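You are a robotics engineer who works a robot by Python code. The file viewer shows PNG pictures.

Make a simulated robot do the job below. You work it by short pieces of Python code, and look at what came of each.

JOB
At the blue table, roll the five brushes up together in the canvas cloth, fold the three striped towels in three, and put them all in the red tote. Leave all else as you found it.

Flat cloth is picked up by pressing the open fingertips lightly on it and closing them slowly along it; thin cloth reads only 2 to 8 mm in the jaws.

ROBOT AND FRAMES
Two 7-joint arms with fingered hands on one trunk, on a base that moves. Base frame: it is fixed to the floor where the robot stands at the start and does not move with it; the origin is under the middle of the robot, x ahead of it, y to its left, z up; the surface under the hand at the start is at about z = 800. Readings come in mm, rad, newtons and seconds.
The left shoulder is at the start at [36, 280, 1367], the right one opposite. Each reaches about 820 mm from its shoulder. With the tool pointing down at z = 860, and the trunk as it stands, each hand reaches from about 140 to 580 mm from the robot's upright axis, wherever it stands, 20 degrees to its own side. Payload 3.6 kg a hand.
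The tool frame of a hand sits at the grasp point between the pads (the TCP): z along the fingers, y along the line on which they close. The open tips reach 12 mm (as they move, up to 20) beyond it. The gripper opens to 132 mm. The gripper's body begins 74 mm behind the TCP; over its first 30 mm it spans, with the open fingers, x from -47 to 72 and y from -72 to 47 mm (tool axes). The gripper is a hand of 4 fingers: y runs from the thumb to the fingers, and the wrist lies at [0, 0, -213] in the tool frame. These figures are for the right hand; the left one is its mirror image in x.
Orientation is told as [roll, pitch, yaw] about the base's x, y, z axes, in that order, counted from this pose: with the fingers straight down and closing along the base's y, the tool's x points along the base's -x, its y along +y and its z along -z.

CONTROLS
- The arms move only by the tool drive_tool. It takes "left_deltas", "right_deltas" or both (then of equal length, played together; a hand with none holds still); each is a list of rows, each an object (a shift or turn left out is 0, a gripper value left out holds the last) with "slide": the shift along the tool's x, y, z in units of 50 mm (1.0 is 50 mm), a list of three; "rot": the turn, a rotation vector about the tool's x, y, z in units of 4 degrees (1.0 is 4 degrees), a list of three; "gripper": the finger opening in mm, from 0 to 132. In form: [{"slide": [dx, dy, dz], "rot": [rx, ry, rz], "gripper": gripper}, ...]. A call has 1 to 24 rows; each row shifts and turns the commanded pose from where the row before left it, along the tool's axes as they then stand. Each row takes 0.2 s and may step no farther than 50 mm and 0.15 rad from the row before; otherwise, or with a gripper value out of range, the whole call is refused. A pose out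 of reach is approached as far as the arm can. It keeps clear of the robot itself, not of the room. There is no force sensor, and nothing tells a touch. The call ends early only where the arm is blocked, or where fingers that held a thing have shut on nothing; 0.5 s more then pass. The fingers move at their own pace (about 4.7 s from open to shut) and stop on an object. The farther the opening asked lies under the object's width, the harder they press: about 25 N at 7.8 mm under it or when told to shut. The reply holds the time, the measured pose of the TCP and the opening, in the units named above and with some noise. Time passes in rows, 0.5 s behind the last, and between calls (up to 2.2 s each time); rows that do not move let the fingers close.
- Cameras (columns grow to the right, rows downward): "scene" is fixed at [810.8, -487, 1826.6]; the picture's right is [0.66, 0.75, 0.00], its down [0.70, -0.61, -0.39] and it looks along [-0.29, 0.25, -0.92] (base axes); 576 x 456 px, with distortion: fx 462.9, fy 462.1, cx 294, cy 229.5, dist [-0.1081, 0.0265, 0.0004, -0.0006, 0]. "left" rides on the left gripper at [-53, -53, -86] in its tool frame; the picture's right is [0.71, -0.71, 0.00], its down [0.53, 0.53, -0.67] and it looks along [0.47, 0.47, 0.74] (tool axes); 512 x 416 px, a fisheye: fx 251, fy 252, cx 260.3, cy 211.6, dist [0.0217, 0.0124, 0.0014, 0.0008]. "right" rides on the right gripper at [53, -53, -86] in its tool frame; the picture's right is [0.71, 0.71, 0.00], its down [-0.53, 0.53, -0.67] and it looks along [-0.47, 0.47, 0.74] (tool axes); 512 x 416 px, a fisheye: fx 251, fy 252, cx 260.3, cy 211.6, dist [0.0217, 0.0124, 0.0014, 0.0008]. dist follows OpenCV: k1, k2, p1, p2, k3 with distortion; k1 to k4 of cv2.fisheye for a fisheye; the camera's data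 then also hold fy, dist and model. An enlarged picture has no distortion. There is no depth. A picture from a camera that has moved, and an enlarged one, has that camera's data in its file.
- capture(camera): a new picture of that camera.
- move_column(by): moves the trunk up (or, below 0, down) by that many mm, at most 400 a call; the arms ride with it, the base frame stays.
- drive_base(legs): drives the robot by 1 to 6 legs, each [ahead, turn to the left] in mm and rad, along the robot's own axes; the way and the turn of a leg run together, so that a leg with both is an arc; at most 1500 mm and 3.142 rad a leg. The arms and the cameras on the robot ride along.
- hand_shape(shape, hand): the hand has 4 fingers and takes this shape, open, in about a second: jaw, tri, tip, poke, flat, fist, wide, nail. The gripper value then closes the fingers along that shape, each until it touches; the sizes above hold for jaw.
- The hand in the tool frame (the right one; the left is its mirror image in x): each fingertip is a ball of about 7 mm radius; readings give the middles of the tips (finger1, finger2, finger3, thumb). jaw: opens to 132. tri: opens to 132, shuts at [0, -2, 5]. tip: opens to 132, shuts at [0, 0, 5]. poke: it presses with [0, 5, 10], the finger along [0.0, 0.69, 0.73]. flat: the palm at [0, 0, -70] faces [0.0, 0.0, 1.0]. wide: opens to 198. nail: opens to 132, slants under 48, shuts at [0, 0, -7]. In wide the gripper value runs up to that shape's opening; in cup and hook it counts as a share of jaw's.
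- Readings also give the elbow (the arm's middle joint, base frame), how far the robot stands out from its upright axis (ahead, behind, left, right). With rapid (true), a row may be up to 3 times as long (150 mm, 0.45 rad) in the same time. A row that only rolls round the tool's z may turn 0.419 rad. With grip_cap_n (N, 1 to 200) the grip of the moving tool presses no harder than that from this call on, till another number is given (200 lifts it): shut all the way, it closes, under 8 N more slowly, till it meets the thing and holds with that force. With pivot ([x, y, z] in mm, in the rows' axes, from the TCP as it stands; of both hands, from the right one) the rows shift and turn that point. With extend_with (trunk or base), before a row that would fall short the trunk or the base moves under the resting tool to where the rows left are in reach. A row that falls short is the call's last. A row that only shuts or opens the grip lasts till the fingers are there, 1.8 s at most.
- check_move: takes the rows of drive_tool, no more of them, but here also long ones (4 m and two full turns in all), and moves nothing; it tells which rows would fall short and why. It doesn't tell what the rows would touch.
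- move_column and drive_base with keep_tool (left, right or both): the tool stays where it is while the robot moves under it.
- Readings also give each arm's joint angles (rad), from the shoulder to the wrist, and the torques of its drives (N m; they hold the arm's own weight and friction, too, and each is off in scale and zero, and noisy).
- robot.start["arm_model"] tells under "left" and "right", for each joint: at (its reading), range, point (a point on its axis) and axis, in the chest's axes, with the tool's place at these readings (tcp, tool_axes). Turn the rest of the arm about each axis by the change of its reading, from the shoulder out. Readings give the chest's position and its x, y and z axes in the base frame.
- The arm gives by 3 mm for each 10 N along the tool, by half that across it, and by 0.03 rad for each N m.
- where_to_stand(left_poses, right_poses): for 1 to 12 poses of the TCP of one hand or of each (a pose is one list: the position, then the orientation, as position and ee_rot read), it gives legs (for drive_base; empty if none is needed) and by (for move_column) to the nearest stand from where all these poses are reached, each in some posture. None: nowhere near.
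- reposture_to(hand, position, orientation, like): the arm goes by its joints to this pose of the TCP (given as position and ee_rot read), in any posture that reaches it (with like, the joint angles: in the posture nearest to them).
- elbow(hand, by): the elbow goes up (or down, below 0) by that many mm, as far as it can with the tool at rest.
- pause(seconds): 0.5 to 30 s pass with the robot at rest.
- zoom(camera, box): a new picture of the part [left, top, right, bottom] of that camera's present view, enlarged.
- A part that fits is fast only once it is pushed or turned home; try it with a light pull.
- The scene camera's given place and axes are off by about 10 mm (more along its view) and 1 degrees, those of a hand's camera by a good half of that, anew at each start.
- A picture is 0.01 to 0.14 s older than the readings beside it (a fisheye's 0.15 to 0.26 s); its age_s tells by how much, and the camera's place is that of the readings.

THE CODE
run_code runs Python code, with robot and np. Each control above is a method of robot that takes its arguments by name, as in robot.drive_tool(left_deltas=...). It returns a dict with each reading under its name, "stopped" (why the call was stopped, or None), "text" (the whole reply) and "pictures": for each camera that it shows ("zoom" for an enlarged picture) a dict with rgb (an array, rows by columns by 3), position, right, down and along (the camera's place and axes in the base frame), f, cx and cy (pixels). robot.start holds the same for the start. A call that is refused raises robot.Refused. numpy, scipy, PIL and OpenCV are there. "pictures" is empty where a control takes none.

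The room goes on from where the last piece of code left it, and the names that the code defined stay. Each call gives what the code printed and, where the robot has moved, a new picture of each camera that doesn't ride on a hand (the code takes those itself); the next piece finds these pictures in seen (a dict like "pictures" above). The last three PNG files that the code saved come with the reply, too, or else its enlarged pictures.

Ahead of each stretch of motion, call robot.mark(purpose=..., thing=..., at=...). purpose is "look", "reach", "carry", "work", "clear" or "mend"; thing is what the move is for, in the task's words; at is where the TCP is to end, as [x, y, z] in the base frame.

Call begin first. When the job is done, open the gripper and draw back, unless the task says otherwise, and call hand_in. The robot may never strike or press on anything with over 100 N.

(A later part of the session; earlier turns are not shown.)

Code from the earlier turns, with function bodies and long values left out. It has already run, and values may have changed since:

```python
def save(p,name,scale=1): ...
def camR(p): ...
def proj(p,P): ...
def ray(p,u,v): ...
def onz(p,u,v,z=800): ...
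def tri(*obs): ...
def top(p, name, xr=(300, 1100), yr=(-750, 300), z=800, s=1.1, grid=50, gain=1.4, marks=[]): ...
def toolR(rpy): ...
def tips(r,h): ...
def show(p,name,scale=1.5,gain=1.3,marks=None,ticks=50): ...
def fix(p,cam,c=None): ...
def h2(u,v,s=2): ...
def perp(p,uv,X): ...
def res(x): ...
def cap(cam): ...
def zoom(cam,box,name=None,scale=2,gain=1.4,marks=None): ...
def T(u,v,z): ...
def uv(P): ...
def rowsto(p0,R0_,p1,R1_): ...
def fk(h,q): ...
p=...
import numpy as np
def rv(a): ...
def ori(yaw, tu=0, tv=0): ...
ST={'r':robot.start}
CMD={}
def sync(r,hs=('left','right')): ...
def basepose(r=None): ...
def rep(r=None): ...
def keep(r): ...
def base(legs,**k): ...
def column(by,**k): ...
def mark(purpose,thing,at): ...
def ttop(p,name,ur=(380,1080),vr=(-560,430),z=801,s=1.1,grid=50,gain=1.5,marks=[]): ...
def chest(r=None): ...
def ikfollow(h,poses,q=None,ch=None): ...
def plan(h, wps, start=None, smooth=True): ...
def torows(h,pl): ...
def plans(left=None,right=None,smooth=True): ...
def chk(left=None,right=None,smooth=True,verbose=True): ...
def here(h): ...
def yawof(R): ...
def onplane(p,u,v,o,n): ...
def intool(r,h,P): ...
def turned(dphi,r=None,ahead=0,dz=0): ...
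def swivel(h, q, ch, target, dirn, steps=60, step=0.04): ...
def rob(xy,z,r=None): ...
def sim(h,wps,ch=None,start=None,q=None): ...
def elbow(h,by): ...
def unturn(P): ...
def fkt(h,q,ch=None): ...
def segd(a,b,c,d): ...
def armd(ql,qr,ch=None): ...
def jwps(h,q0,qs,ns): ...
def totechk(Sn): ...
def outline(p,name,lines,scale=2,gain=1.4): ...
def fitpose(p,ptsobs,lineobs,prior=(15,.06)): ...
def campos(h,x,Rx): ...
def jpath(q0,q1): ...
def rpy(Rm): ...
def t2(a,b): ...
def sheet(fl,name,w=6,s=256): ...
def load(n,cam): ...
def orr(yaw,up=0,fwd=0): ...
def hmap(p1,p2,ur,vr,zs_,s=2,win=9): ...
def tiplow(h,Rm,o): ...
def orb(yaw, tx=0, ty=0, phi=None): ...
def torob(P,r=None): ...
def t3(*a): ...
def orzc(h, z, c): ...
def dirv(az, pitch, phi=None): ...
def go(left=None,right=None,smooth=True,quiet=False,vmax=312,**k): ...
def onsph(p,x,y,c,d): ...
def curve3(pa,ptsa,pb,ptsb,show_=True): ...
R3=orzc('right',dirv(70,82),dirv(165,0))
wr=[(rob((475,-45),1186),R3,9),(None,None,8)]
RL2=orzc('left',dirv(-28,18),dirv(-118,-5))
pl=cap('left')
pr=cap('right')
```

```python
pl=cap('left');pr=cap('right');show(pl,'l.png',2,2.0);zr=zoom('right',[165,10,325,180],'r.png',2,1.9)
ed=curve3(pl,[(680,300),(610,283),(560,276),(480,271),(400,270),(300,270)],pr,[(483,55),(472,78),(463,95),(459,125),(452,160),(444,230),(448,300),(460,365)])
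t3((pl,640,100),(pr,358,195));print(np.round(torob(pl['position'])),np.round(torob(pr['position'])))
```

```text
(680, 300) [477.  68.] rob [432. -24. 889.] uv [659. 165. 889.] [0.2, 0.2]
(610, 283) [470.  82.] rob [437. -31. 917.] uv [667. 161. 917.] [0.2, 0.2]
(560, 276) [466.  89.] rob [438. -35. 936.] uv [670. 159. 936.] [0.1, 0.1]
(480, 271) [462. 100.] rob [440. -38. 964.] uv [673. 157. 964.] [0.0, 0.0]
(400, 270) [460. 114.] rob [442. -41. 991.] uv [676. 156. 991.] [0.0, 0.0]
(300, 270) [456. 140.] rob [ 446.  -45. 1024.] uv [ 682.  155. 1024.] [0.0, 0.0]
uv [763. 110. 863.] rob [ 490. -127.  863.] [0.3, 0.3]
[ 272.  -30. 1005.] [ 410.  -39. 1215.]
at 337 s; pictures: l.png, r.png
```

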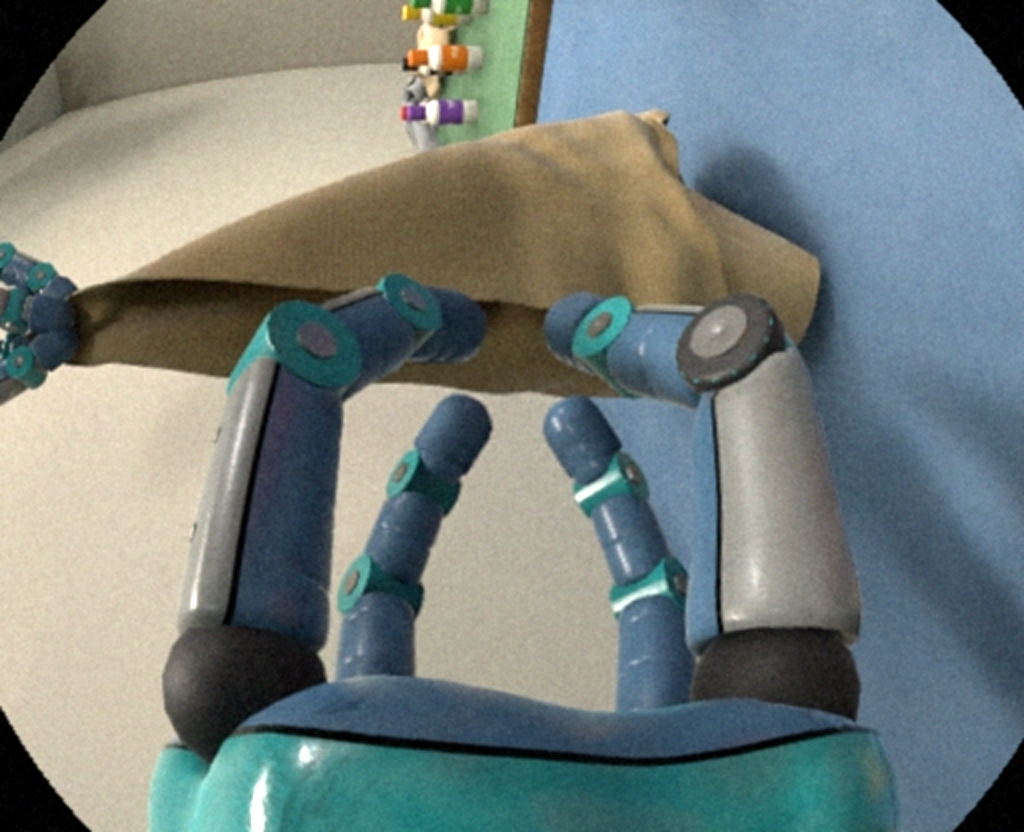

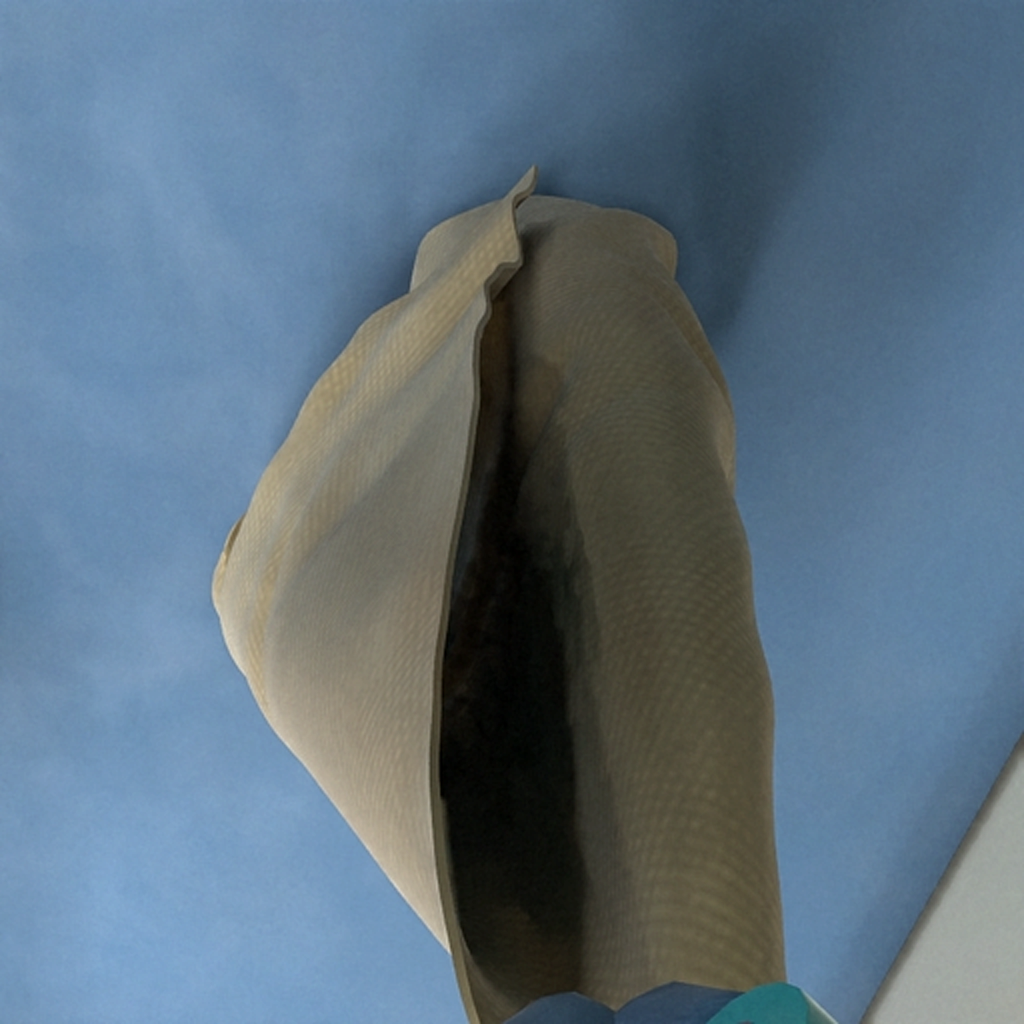

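```python
RL3=orzc('left',dirv(-45,18),dirv(-135,-5))
wl=[(rob((420,-10),988),RL3,5,[32]+[None]*4),(rob((447,-46),986),None,5),(None,None,1)]
sim('left',wl+[(rob((436,-30),897),None,6)]);chk(left=wl)
r=go(left=wl)
pl=cap('left');pr=cap('right');show(pl,'l.png',2,2.0);zr=zoom('right',[165,10,325,180],'r.png',2,1.9)
```

```text
left [641. 170. 988.] q [ 0.3   0.42 -0.92  2.   -0.03 -0.62  1.42] elbow [ 189.  345. 1015.] maxv 345 err 0.0
    left [683. 154. 986.] q [ 0.38  0.31 -0.92  1.85 -0.04 -0.61  1.42] elbow [ 230.  329. 1015.] maxv 343 err 0.0
    left None q [ 0.38  0.31 -0.92  1.85 -0.04 -0.61  1.42] elbow [ 230.  329. 1015.] maxv 329 err 0.0
    left [665. 162. 897.] q [ 0.25  0.28 -0.92  1.63 -0.16 -0.33  1.42] elbow [197. 302. 998.] maxv 328 err 0.0
left rows 11 max step 12.3 rot 0.059 model: q [ 0.38  0.31 -0.92  1.85 -0.04 -0.61  1.42] elbow [ 230.  329. 1015.] max v 345 min z 981 err 0.0
['every row is in reach']
Traceback (most recent call last):
  File "code132", line 4, in <module>
    r=go(left=wl)
  File "code122", line 6, in go
    assert m<=max(vmax,v0+1),'left elbow would reach v=%d'%m
           ^^^^^^^^^^^^^^^^^
AssertionError: left elbow would reach v=344
at 337 s; pictures: scene
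```

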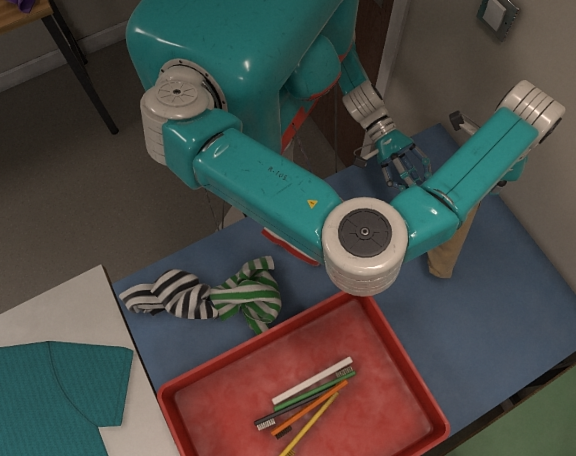

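```python
RL3=orzc('left',dirv(-33,22),dirv(-128,-5))
wl=[(rob((420,-12),988),RL3,5,[34]+[None]*4),(rob((447,-46),986),None,5),(None,None,1)]
sim('left',wl+[(rob((436,-30),897),None,6)]);chk(left=wl)
r=go(left=wl)
pl=cap('left');pr=cap('right');show(pl,'l.png',2,2.0);zr=zoom('right',[165,10,325,180],'r.png',2,1.9)
```

```text
left [642. 168. 988.] q [ 0.19  0.23 -0.87  2.02 -0.24 -0.87  1.39] elbow [190. 281. 990.] maxv 281 err 0.0
    left [683. 154. 986.] q [ 0.28  0.13 -0.86  1.87 -0.25 -0.85  1.4 ] elbow [229. 267. 994.] maxv 280 err 0.0
    left None q [ 0.28  0.13 -0.86  1.87 -0.25 -0.85  1.4 ] elbow [229. 267. 994.] maxv 267 err 0.0
    left [665. 162. 897.] q [ 0.15  0.14 -0.86  1.66 -0.4  -0.56  1.49] elbow [192. 251. 984.] maxv 267 err 0.0
left rows 11 max step 12.2 rot 0.025 model: q [ 0.28  0.13 -0.86  1.87 -0.25 -0.85  1.4 ] elbow [229. 267. 994.] max v 281 min z 979 err 0.0
['every row is in reach']
t 339.5 stopped None base [283.1 -49.8  32.9] chest [ 287.  -49. 1290.] out [520.0, 250.0, 360.0, 400.0]
  left [685.3 155.3 985.1] err [ 2.   0.8 -0.9] 0.005 open 34.4 elbow [230. 267. 995.] q [ 0.28  0.13 -0.86  1.86 -0.24 -0.85  1.4 ]
  right [ 707.7  170.8 1146.2] err [1.4 0.2 0.2] 0.004 open 0.0 elbow [ 761. -144. 1340.] q [ 1.58  0.61 -1.23  1.55  1.65 -1.48  0.74]
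at 341 s; pictures: scene, l.png, r.png
```

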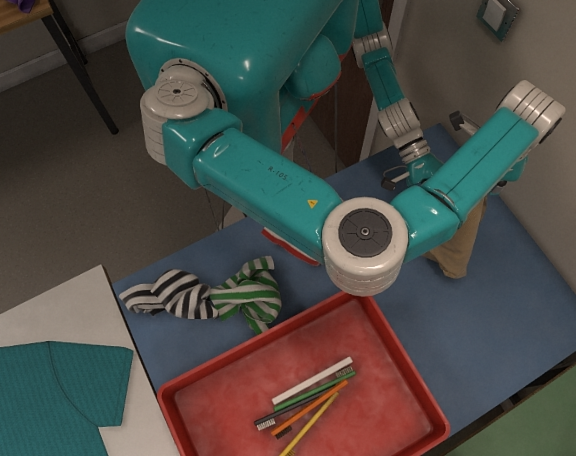

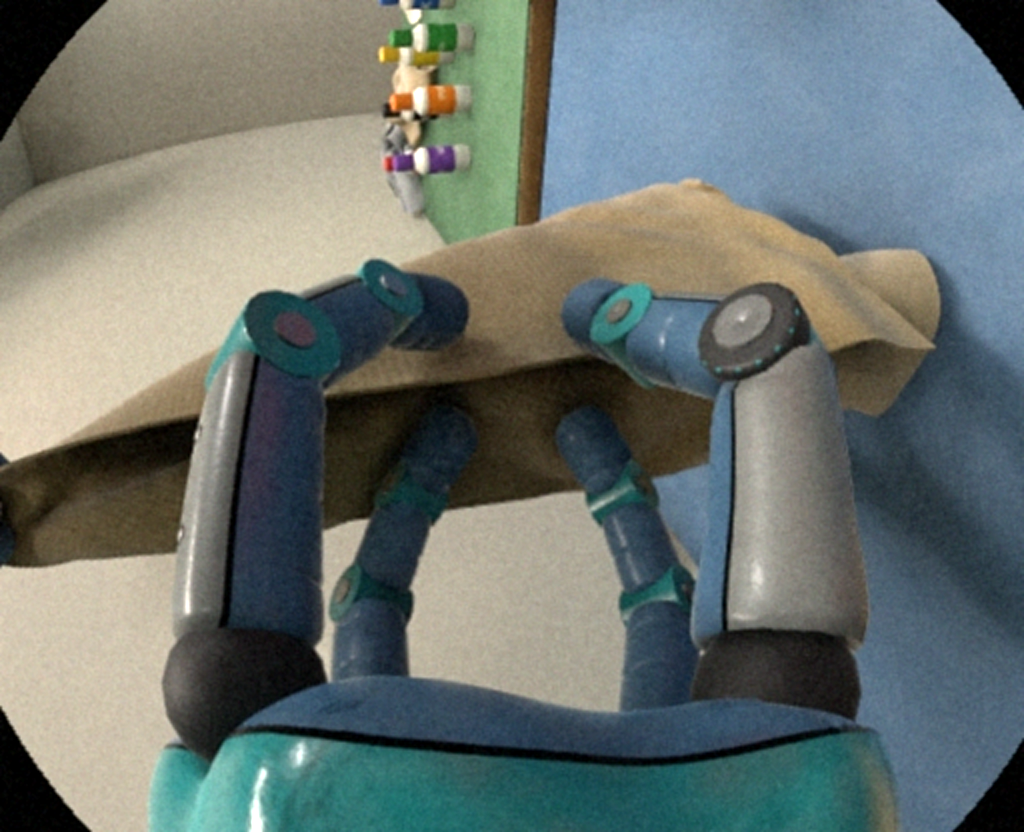

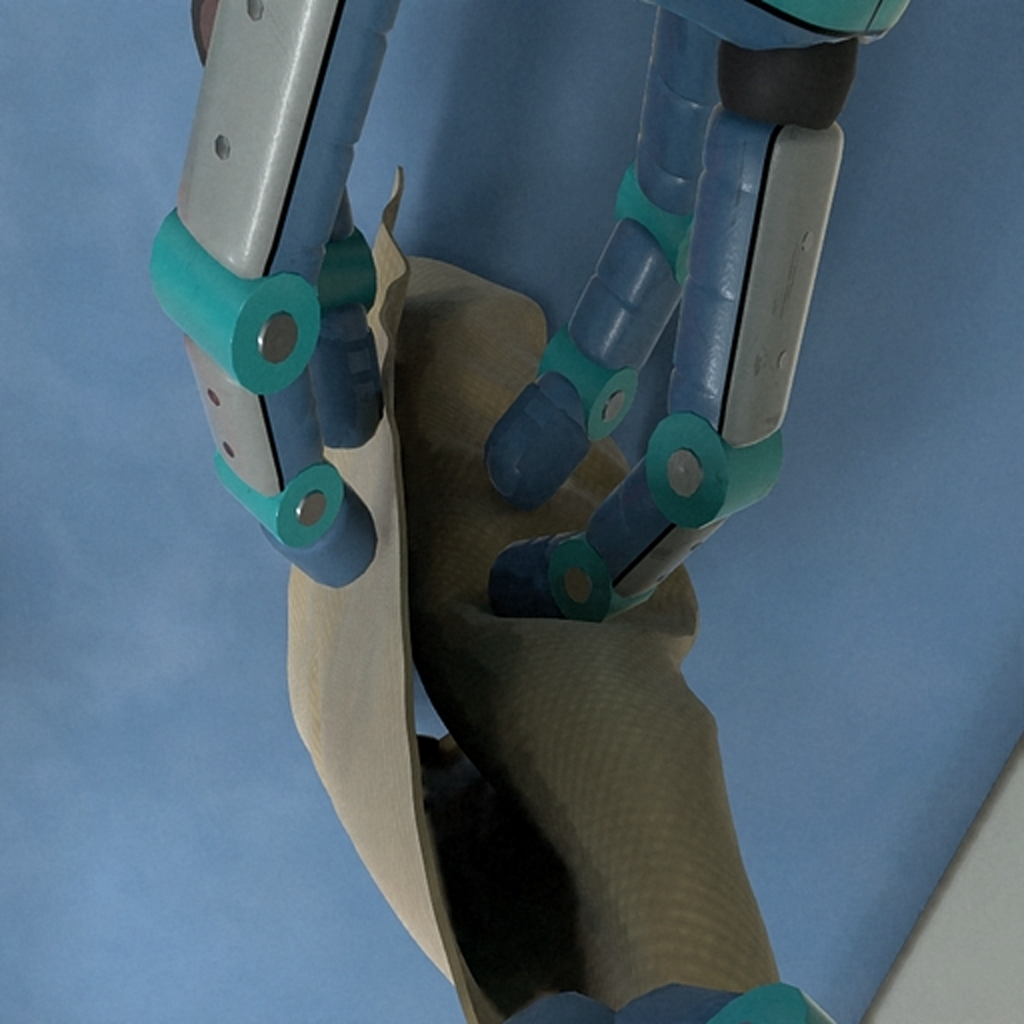

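```python
Cc=t3((pl,935,347),(zr,400,167));cr=torob(Cc)
tg=cr+np.array([15,-8,22]);print(tg)
wl=[(rob((tg[0],tg[1]),tg[2]),orzc('left',dirv(-30,20),dirv(-122,-5)),7,[28]+[None]*6),(None,None,2)]
r=go(left=wl)
pl=cap('left');pr=cap('right');show(pl,'l.png',2,2.0);zr=zoom('right',[165,10,325,180],'r.png',2,1.9)
```

```text
uv [654. 142. 865.] rob [416. -40. 865.] [1.2, 1.2]
[430.622 -48.35  886.706]
t 344.9 stopped None base [283.1 -49.8  32.9] chest [ 287.  -49. 1289.] out [520.0, 250.0, 350.0, 400.0]
  left [671.9 144.2 886.1] err [ 1.   0.6 -0.6] 0.004 open 27.9 elbow [192. 204. 980.] q [ 0.07  0.01 -0.81  1.57 -0.6  -0.49  1.56]
  right [ 707.6  170.6 1146.4] err [1.3 0.1 0.4] 0.004 open 0.0 elbow [ 761. -144. 1340.] q [ 1.58  0.61 -1.23  1.55  1.66 -1.49  0.74]
at 346 s; pictures: scene, l.png, r.png
```

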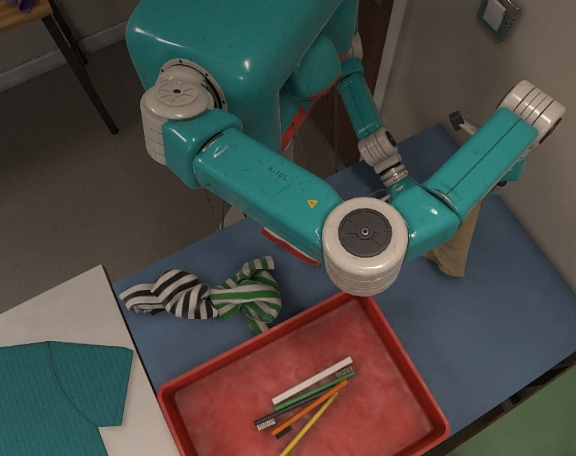

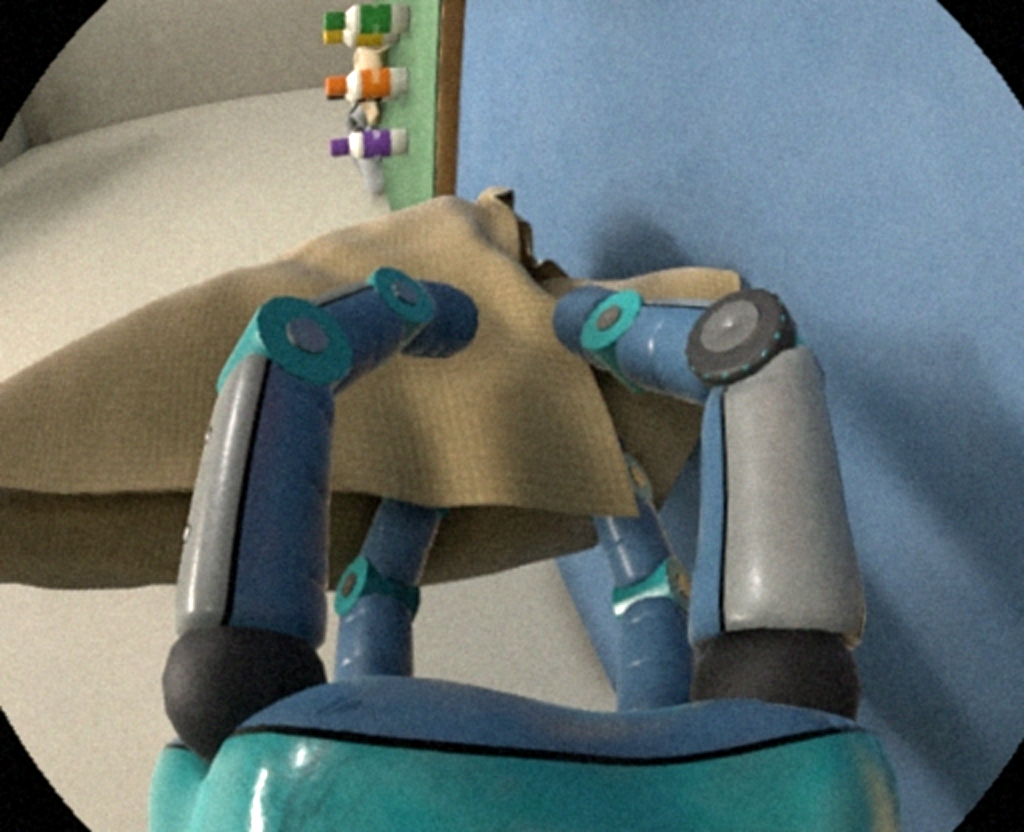

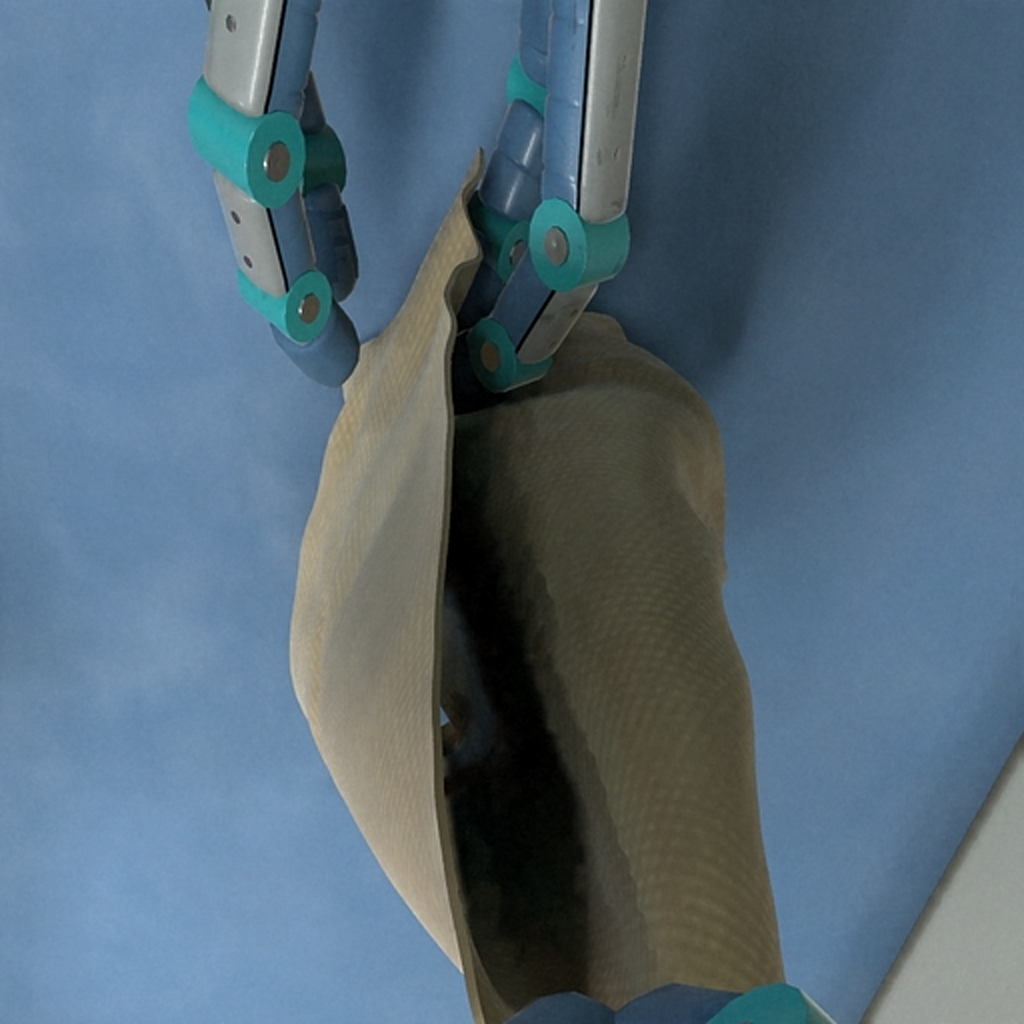

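```python
zL=CMD['left'][1][:,2];Pl=uv(CMD['left'][0]-11*zL)
RLa=orzc('left',dirv(-25,35),dirv(-140,0));RLb=orzc('left',dirv(-15,55),dirv(180,0))
RRa=orzc('right',dirv(50,72),dirv(110,0));RRb=orzc('right',dirv(25,55),dirv(55,-30))
wl=[(rob((420,30),965),RLa,7),(rob((500,92),1112),RLb,8),(None,None,1)]
wr=[(rob((480,-105),1150),RRa,7),(rob((500,-160),1118),RRb,8),(None,None,1)]
q1,s1=sim('left',wl);q2,s2=sim('right',wr);chk(left=wl,right=wr)
sim('left',[(rob((612,85),1095),None,5),(rob((480,95),945),None,6),(rob((330,105),826),None,7)],start=s1,q=q1)
sim('right',[(rob((612,-173),1095),None,5),(rob((480,-163),945),None,6),(rob((330,-153),828),None,7)],start=s2,q=q2)
```

```text
left [619. 204. 965.] q [ 0.27  0.29 -0.88  2.07 -0.16 -1.19  1.18] elbow [ 202.  307. 1001.] maxv 307 err 0.0
    left [ 653.  299. 1112.] q [ 0.96  0.52 -0.74  1.98  0.67 -1.73  0.46] elbow [ 335.  428. 1161.] maxv 428 err 0.0
    left None q [ 0.96  0.52 -0.74  1.98  0.67 -1.73  0.46] elbow [ 335.  428. 1161.] maxv 428 err 0.0
    right [ 743.  123. 1150.] q [ 1.48  0.87 -1.2   1.82  1.55 -1.33  1.69] elbow [ 782. -228. 1336.] maxv -157 err 0.0
    right [ 790.   88. 1118.] q [ 1.25  1.04 -1.15  2.08  1.05 -1.18  2.87] elbow [ 782. -300. 1295.] maxv -242 err 0.0
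    right None q [ 1.25  1.04 -1.15  2.08  1.05 -1.18  2.87] elbow [ 782. -300. 1295.] maxv -300 err 0.0
left rows 16 max step 29.9 rot 0.117 model: q [ 0.96  0.52 -0.74  1.98  0.67 -1.73  0.46] elbow [ 335.  428. 1161.] max v 428 min z 980 err 0.0
right rows 16 max step 11.1 rot 0.135 model: q [ 1.25  1.04 -1.15  2.08  1.05 -1.18  2.87] elbow [ 782. -300. 1295.] max v -157 min z 1295 err 0.0
['every row is in reach']
    left [ 751.  354. 1095.] q [ 1.08  0.43 -0.75  1.48  0.68 -1.45  0.23] elbow [ 373.  408. 1185.] maxv 424 err 0.0
    left [634. 291. 945.] q [ 0.67  0.5  -0.95  1.88  0.36 -1.4   0.47] elbow [ 274.  404. 1083.] maxv 412 err 0.0
    left [503. 218. 826.] q [ 0.29  0.53 -1.2   2.   -0.09 -1.29  0.65] elbow [ 164.  364. 1024.] maxv 400 err 0.0
    right [ 891.  138. 1095.] q [ 1.27  0.88 -1.18  1.58  1.16 -1.02  2.52] elbow [ 784. -252. 1280.] maxv -252 err 0.0
    right [775.  74. 945.] q [ 0.92  0.9  -1.3   1.97  0.59 -1.    2.95] elbow [ 761. -305. 1190.] maxv -256 err 0.0
    right [643.   1. 828.] q [ 0.37  0.78 -1.28  2.08  0.02 -1.08  3.  ] elbow [ 662. -371. 1071.] maxv -312 err 0.0
at 348 s; pictures: scene
```

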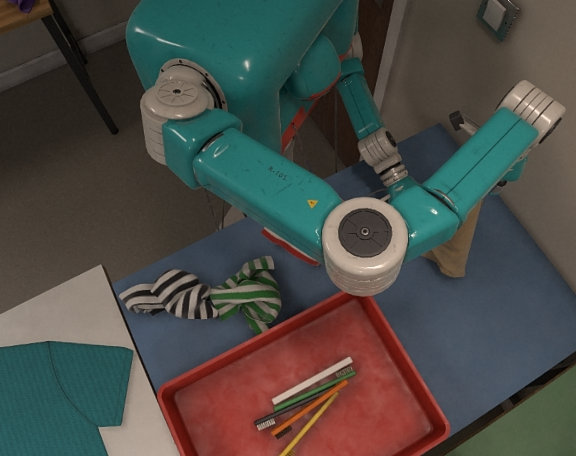

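```python
def oap(h,az,pitch,roll):
    # fingers toward az/pitch; roll 0: camera on the upper side, +90: camera to the right of the fingers, 180: below
    z=dirv(az,pitch);up=dirv(az,pitch-90);return orzc(h,z,rv(z*np.radians(roll))@up)
def evalp(h,wps,start=None,q=None,ch=None):
    pl_=plan(h,wps,start=start);f=ikfollow(h,[(a,b) for a,b,c in pl_],q=q,ch=ch);Q=np.array([a[0] for a in f]);E=np.array([a[1] for a in f])
    return Q,E,max(a[2] for a in f)
for az in (-10,5,20):
  for pt in (30,42):
    for ro in (95,135,170):
        wl=[(rob((425,25),965),oap('left',(az-30)/2,(pt+20)/2,(ro+92)/2),7),(rob((520,85),1105),oap('left',az,pt,ro),8),(rob((612,85),1095),None,4),(rob((480,95),945),None,6),(rob((330,105),828),oap('left',az,52,ro),7)]
        Q,E,er=evalp('left',wl);print(az,pt,ro,'maxv',round(E[:,1].max()),'minj2',round(Q[:,1].min(),2),'j6',round(Q[:,5].min(),2),round(Q[:,5].max(),2),'j5',round(Q[:,4].min(),2),'err',round(er,1),'end',np.round(Q[-1],2),np.round(E[-1]))
```

```text
-10 30 95 maxv 305 minj2 0.04 j6 -1.47 -0.55 j5 -0.58 err 0.0 end [-0.19  0.17 -0.74  1.98 -0.34 -1.15  1.27] [ 95. 202. 982.]
-10 30 135 maxv 367 minj2 0.06 j6 -1.5 -0.56 j5 -0.58 err 0.0 end [ 0.02  0.37 -0.96  1.99 -0.28 -1.25  0.9 ] [118. 285. 991.]
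-10 30 170 maxv 412 minj2 0.07 j6 -1.51 -0.58 j5 -0.58 err 0.0 end [ 0.22  0.49 -1.17  1.99 -0.22 -1.31  0.55] [ 153.  342. 1012.]
-10 42 95 maxv 306 minj2 0.03 j6 -1.71 -0.57 j5 -0.55 err 0.0 end [-0.19  0.18 -0.75  1.98 -0.34 -1.15  1.28] [ 96. 205. 982.]
-10 42 135 maxv 367 minj2 0.07 j6 -1.69 -0.59 j5 -0.55 err 0.0 end [ 0.04  0.38 -0.98  1.99 -0.28 -1.25  0.92] [121. 290. 992.]
-10 42 170 maxv 414 minj2 0.08 j6 -1.63 -0.6 j5 -0.55 err 0.0 end [ 0.24  0.5  -1.19  1.99 -0.21 -1.32  0.58] [ 158.  348. 1015.]
5 30 95 maxv 230 minj2 -0.22 j6 -1.48 -0.55 j5 -0.72 err 0.0 end [-0.29 -0.05 -0.68  1.91 -0.6  -1.17  1.37] [110. 131. 986.]
5 30 135 maxv 294 minj2 0.02 j6 -1.63 -0.57 j5 -0.61 err 0.0 end [-0.09  0.17 -0.87  1.92 -0.5  -1.34  0.96] [122. 215. 979.]
5 30 170 maxv 343 minj2 0.06 j6 -1.71 -0.59 j5 -0.59 err 0.0 end [ 0.1   0.31 -1.05  1.93 -0.39 -1.45  0.59] [148. 281. 988.]
5 42 95 maxv 241 minj2 -0.22 j6 -1.73 -0.58 j5 -0.59 err 0.0 end [-0.27 -0.02 -0.7   1.91 -0.59 -1.19  1.41] [110. 140. 985.]
5 42 135 maxv 303 minj2 0.03 j6 -1.83 -0.6 j5 -0.57 err 0.0 end [-0.06  0.2  -0.9   1.92 -0.48 -1.36  1.01] [125. 228. 980.]
5 42 170 maxv 353 minj2 0.07 j6 -1.85 -0.61 j5 -0.56 err 0.0 end [ 0.14  0.34 -1.1   1.93 -0.36 -1.47  0.65] [157. 294. 992.]
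20 30 95 maxv 196 minj2 -0.4 j6 -1.49 -0.56 j5 -1.02 err 0.0 end [-0.33 -0.21 -0.65  1.82 -0.84 -1.21  1.57] [136.  88. 997.]
20 30 135 maxv 229 minj2 -0.23 j6 -1.65 -0.58 j5 -0.89 err 0.0 end [-0.19 -0.05 -0.77  1.82 -0.73 -1.37  1.04] [137. 147. 981.]
20 30 170 maxv 278 minj2 -0.04 j6 -1.8 -0.6 j5 -0.74 err 0.0 end [-0.01  0.11 -0.93  1.83 -0.58 -1.53  0.63] [153. 213. 978.]
20 42 95 maxv 200 minj2 -0.4 j6 -1.71 -0.58 j5 -0.82 err 0.0 end [-0.31 -0.18 -0.67  1.82 -0.82 -1.23  1.6 ] [135.  97. 994.]
20 42 135 maxv 245 minj2 -0.2 j6 -1.86 -0.6 j5 -0.69 err 0.0 end [-0.14 -0.   -0.81  1.83 -0.69 -1.42  1.09] [140. 165. 979.]
20 42 170 maxv 293 minj2 -0.01 j6 -1.96 -0.62 j5 -0.59 err 0.0 end [ 0.05  0.15 -0.99  1.83 -0.53 -1.57  0.7 ] [161. 234. 979.]
at 348 s; pictures: none, as the robot has not moved
```

```python
zL=CMD['left'][1][:,2];Pl=uv(CMD['left'][0]-11*zL)
RLb=oap('left',17,33,162);RRb=oap('right',22,48,-62)
wl=[(rob((420,22),965),oap('left',-6,27,127),7),(rob((500,85),1112),RLb,8),(None,None,1)]
wr=[(rob((480,-105),1150),orzc('right',dirv(50,72),dirv(118,0)),7),(rob((500,-168),1116),RRb,8),(None,None,1)]
q2,s2=sim('right',wr)
sim('right',[(rob((612,-173),1095),None,5),(rob((480,-163),945),None,6),(rob((330,-153),828),oap('right',22,54,-62),7)],start=s2,q=q2)
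r=go(left=[(Pl,None,2),(None,None,1,0)],grip_cap_n=12,quiet=True)
mark('mend','canvas cloth',wl[1][0])
r=go(left=wl,right=wr)
ps=cap('scene');show(ps,'s.png',2,1.3)
pl=cap('left');pr=cap('right');show(pl,'l.png',2,1.8);show(pr,'r.png',2,1.6)
```

```text
right [ 743.  123. 1150.] q [ 1.48  0.87 -1.2   1.82  1.55 -1.33  1.55] elbow [ 782. -228. 1336.] maxv -156 err 0.0
    right [ 794.   81. 1116.] q [ 1.21  1.08 -1.18  2.17  0.85 -1.13  2.38] elbow [ 779. -317. 1289.] maxv -243 err 0.0
    right None q [ 1.21  1.08 -1.18  2.17  0.85 -1.13  2.38] elbow [ 779. -317. 1289.] maxv -317 err 0.0
    right [ 891.  138. 1095.] q [ 1.25  0.92 -1.22  1.68  0.97 -0.93  2.09] elbow [ 783. -266. 1277.] maxv -266 err 0.0
    right [775.  74. 945.] q [ 0.86  0.9  -1.31  2.01  0.36 -0.99  2.48] elbow [ 754. -316. 1177.] maxv -269 err 0.0
    right [643.   1. 828.] q [ 0.52  0.79 -1.47  2.08 -0.04 -1.12  2.62] elbow [ 691. -349. 1091.] maxv -321 err 0.0
t 356.8 stopped None base [283.1 -49.8  32.9] chest [ 287.  -49. 1290.] out [520.0, 260.0, 350.0, 560.0]
  left [ 658.2  293.4 1111.5] err [ 1.5  0.1 -0.5] 0.005 open 0.0 elbow [ 343.  263. 1048.] q [ 0.62 -0.04 -0.65  1.92 -0.54 -1.86  0.38]
  right [ 795.1   81.9 1116.2] err [0.9 1.1 0.2] 0.006 open 0.0 elbow [ 779. -317. 1286.] q [ 1.19  1.08 -1.16  2.17  0.85 -1.15  2.38]
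at 358 s; pictures: scene, s.png, l.png, r.png
```

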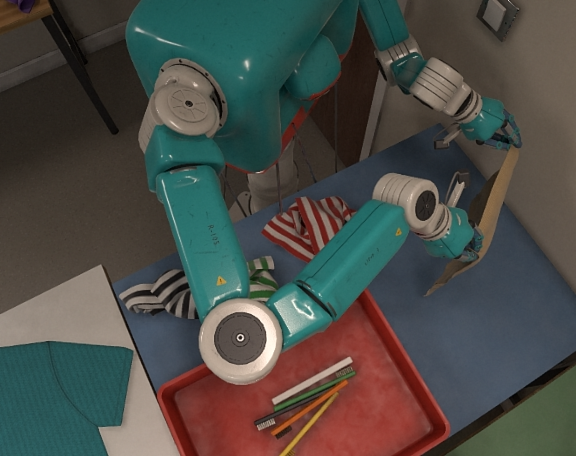

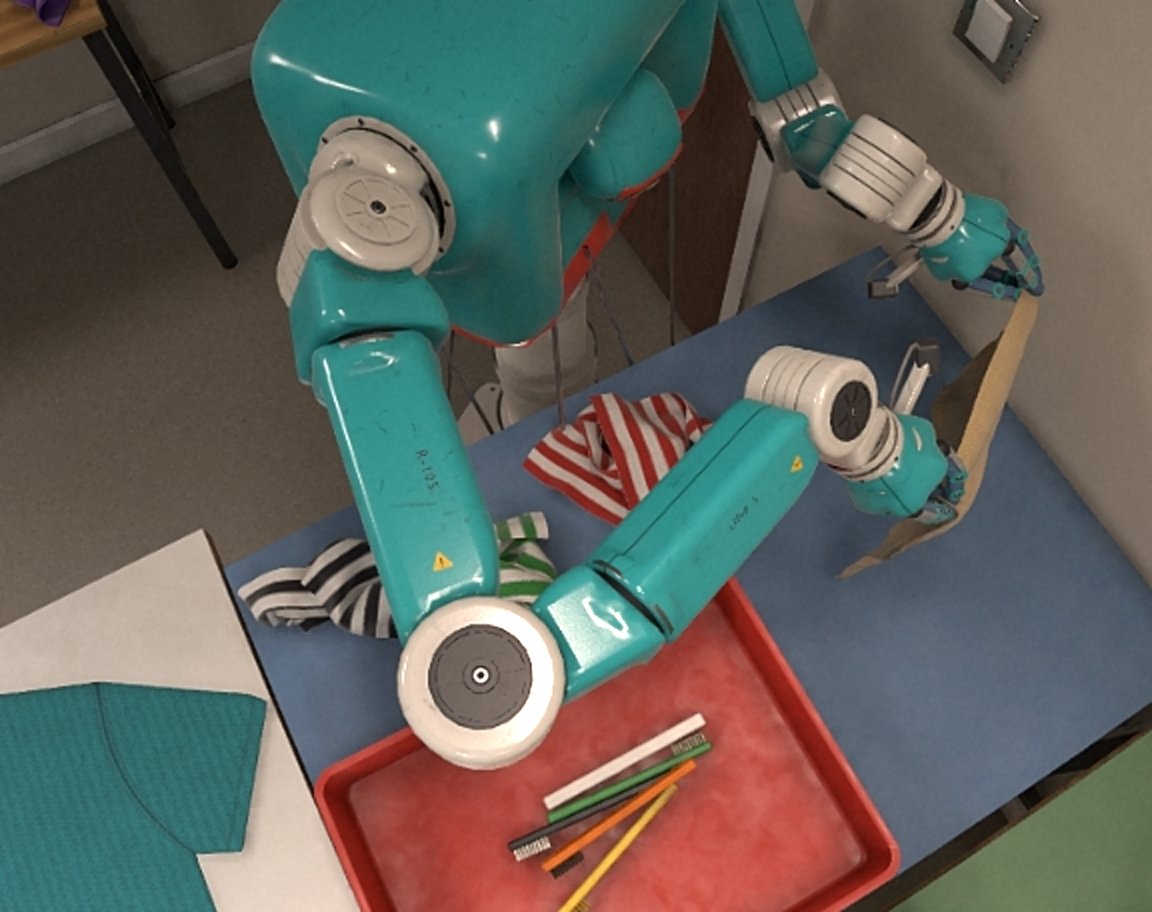

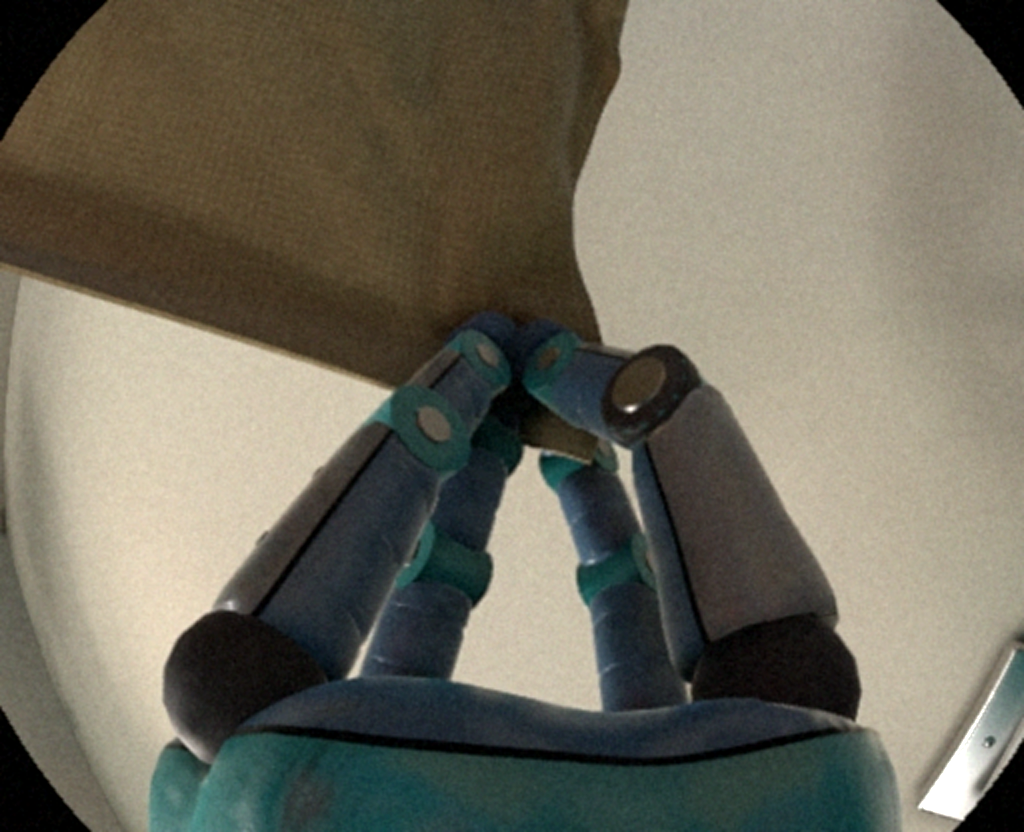

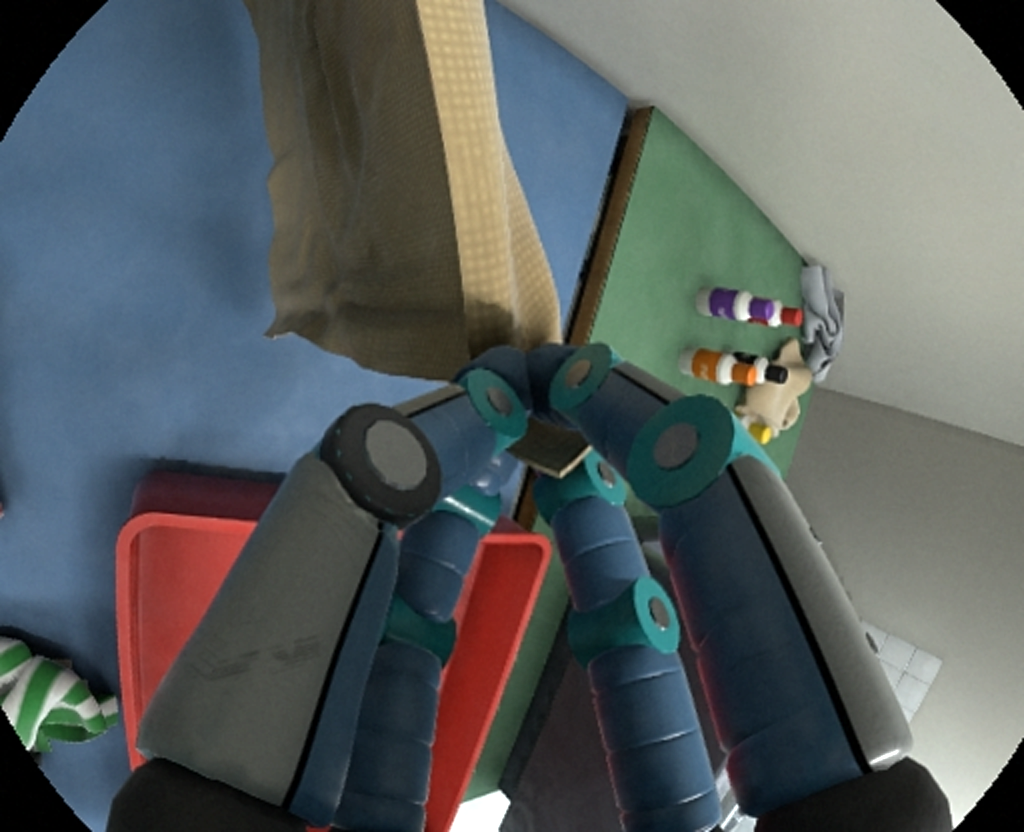

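```python
import inspect
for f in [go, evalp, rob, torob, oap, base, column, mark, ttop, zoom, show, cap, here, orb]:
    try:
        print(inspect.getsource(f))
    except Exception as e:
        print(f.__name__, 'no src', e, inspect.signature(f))
p=cap('scene'); show(p,'sc',2)
print(here('left'), here('right'), basepose())
```

```text
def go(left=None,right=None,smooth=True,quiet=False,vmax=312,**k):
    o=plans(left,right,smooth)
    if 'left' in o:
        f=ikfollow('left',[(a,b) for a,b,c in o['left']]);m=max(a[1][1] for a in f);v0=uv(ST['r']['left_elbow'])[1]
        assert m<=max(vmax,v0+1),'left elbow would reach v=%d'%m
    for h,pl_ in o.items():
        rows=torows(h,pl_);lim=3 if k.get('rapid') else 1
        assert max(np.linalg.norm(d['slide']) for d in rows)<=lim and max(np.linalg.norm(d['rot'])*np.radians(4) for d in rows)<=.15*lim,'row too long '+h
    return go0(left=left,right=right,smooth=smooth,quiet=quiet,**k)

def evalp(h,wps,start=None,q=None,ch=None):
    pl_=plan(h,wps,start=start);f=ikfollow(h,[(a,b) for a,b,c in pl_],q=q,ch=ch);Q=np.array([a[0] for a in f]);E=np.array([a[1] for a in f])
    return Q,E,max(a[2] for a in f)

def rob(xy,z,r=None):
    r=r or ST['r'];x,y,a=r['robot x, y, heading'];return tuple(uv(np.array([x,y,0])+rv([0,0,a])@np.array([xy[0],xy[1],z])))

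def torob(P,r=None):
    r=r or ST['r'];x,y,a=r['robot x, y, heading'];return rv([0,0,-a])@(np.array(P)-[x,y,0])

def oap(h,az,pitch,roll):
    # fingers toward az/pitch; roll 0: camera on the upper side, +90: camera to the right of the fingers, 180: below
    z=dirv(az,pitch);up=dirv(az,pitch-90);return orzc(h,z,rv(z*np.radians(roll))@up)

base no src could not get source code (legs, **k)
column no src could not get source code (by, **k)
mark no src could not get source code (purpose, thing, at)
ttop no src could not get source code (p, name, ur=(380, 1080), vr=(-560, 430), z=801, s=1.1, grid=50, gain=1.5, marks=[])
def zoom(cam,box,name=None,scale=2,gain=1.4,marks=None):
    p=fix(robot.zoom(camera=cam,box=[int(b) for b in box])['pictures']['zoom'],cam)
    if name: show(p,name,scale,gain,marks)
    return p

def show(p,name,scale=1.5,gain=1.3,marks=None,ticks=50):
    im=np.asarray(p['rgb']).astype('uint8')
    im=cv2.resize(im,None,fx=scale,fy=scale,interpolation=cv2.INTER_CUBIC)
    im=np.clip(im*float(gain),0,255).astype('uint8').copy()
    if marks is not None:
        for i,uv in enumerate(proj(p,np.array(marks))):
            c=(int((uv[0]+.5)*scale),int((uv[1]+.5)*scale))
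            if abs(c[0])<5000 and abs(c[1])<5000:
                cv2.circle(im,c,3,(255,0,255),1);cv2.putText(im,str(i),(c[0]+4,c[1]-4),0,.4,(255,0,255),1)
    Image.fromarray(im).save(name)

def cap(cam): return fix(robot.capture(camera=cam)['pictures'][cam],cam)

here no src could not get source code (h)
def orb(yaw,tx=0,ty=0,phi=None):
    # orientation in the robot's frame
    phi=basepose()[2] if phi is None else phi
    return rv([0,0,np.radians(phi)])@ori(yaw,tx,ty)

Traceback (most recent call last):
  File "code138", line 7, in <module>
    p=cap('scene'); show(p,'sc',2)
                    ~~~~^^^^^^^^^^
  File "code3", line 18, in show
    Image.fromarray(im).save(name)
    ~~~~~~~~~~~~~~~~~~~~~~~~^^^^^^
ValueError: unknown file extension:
at 360 s; pictures: none, as the robot has not moved
```

```python
p=cap('scene'); show(p,'sc.png',2)
print(here('left'), here('right'), basepose())
pl=cap('left'); show(pl,'l.png',2)
pr=cap('right'); show(pr,'r.png',2)
print(ST['r']['text'])
```

```text
[ 656.66   293.261 1112.   ] [ 794.128   80.866 1116.   ] (np.float64(283.0915363732986), np.float64(-49.77129728875258), np.float64(32.91188906568347))
time: 356.8
left_position: [705.8, 145.2, 1111.5]
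left_ee_rot: [0.943, 0.387, -1.184]
left_opening: 0.0
left_shape: jaw
left_fingertips: [[-8.3, 0.3, 9.5], [0.2, 6.1, 10.9], [8.9, -0.1, 7.8], [-0.3, -7.1, 7.4]]
left_joint angles: [0.625, -0.042, -0.649, 1.923, -0.541, -1.862, 0.375]
left_joint torques: [9.11, -1.77, 2.69, 3.19, -0.96, -0.13, 0.11]
left_elbow: [391.1, 183.0, 1047.9]
right_position: [794.1, -90.7, 1116.2]
right_ee_rot: [0.253, 0.698, -2.016]
right_opening: 0.0
right_shape: jaw
right_fingertips: [[5.7, -0.5, 7.2], [-0.2, 6.5, 10.4], [-7.7, 0.4, 6.8], [0.3, -5.4, 7.2]]
right_joint angles: [1.187, 1.075, -1.155, 2.171, 0.85, -1.147, 2.377]
right_joint torques: [11.6, 3.61, 6.13, -0.37, -0.39, -0.32, 0.09]
right_elbow: [692.9, -477.1, 1286.1]
left joints allow a turn about the tool's z of: [5.061, -0.175]
right joints allow a turn about the tool's z of: [1.92, -6.283]
trunk travel left (down, up): [-567.0, 109.0]
robot x, y, heading: [265.8, -109.4, 0.358]
stands out: [520.0, 260.0, 350.0, 560.0]
chest position: [270.0, -109.9, 1289.9]
chest axes: [[0.9352, 0.3541, -0.0037], [-0.3541, 0.9352, -0.0001], [0.0035, 0.0014, 1.0]]
at 363 s; pictures: sc.png, l.png, r.png
```

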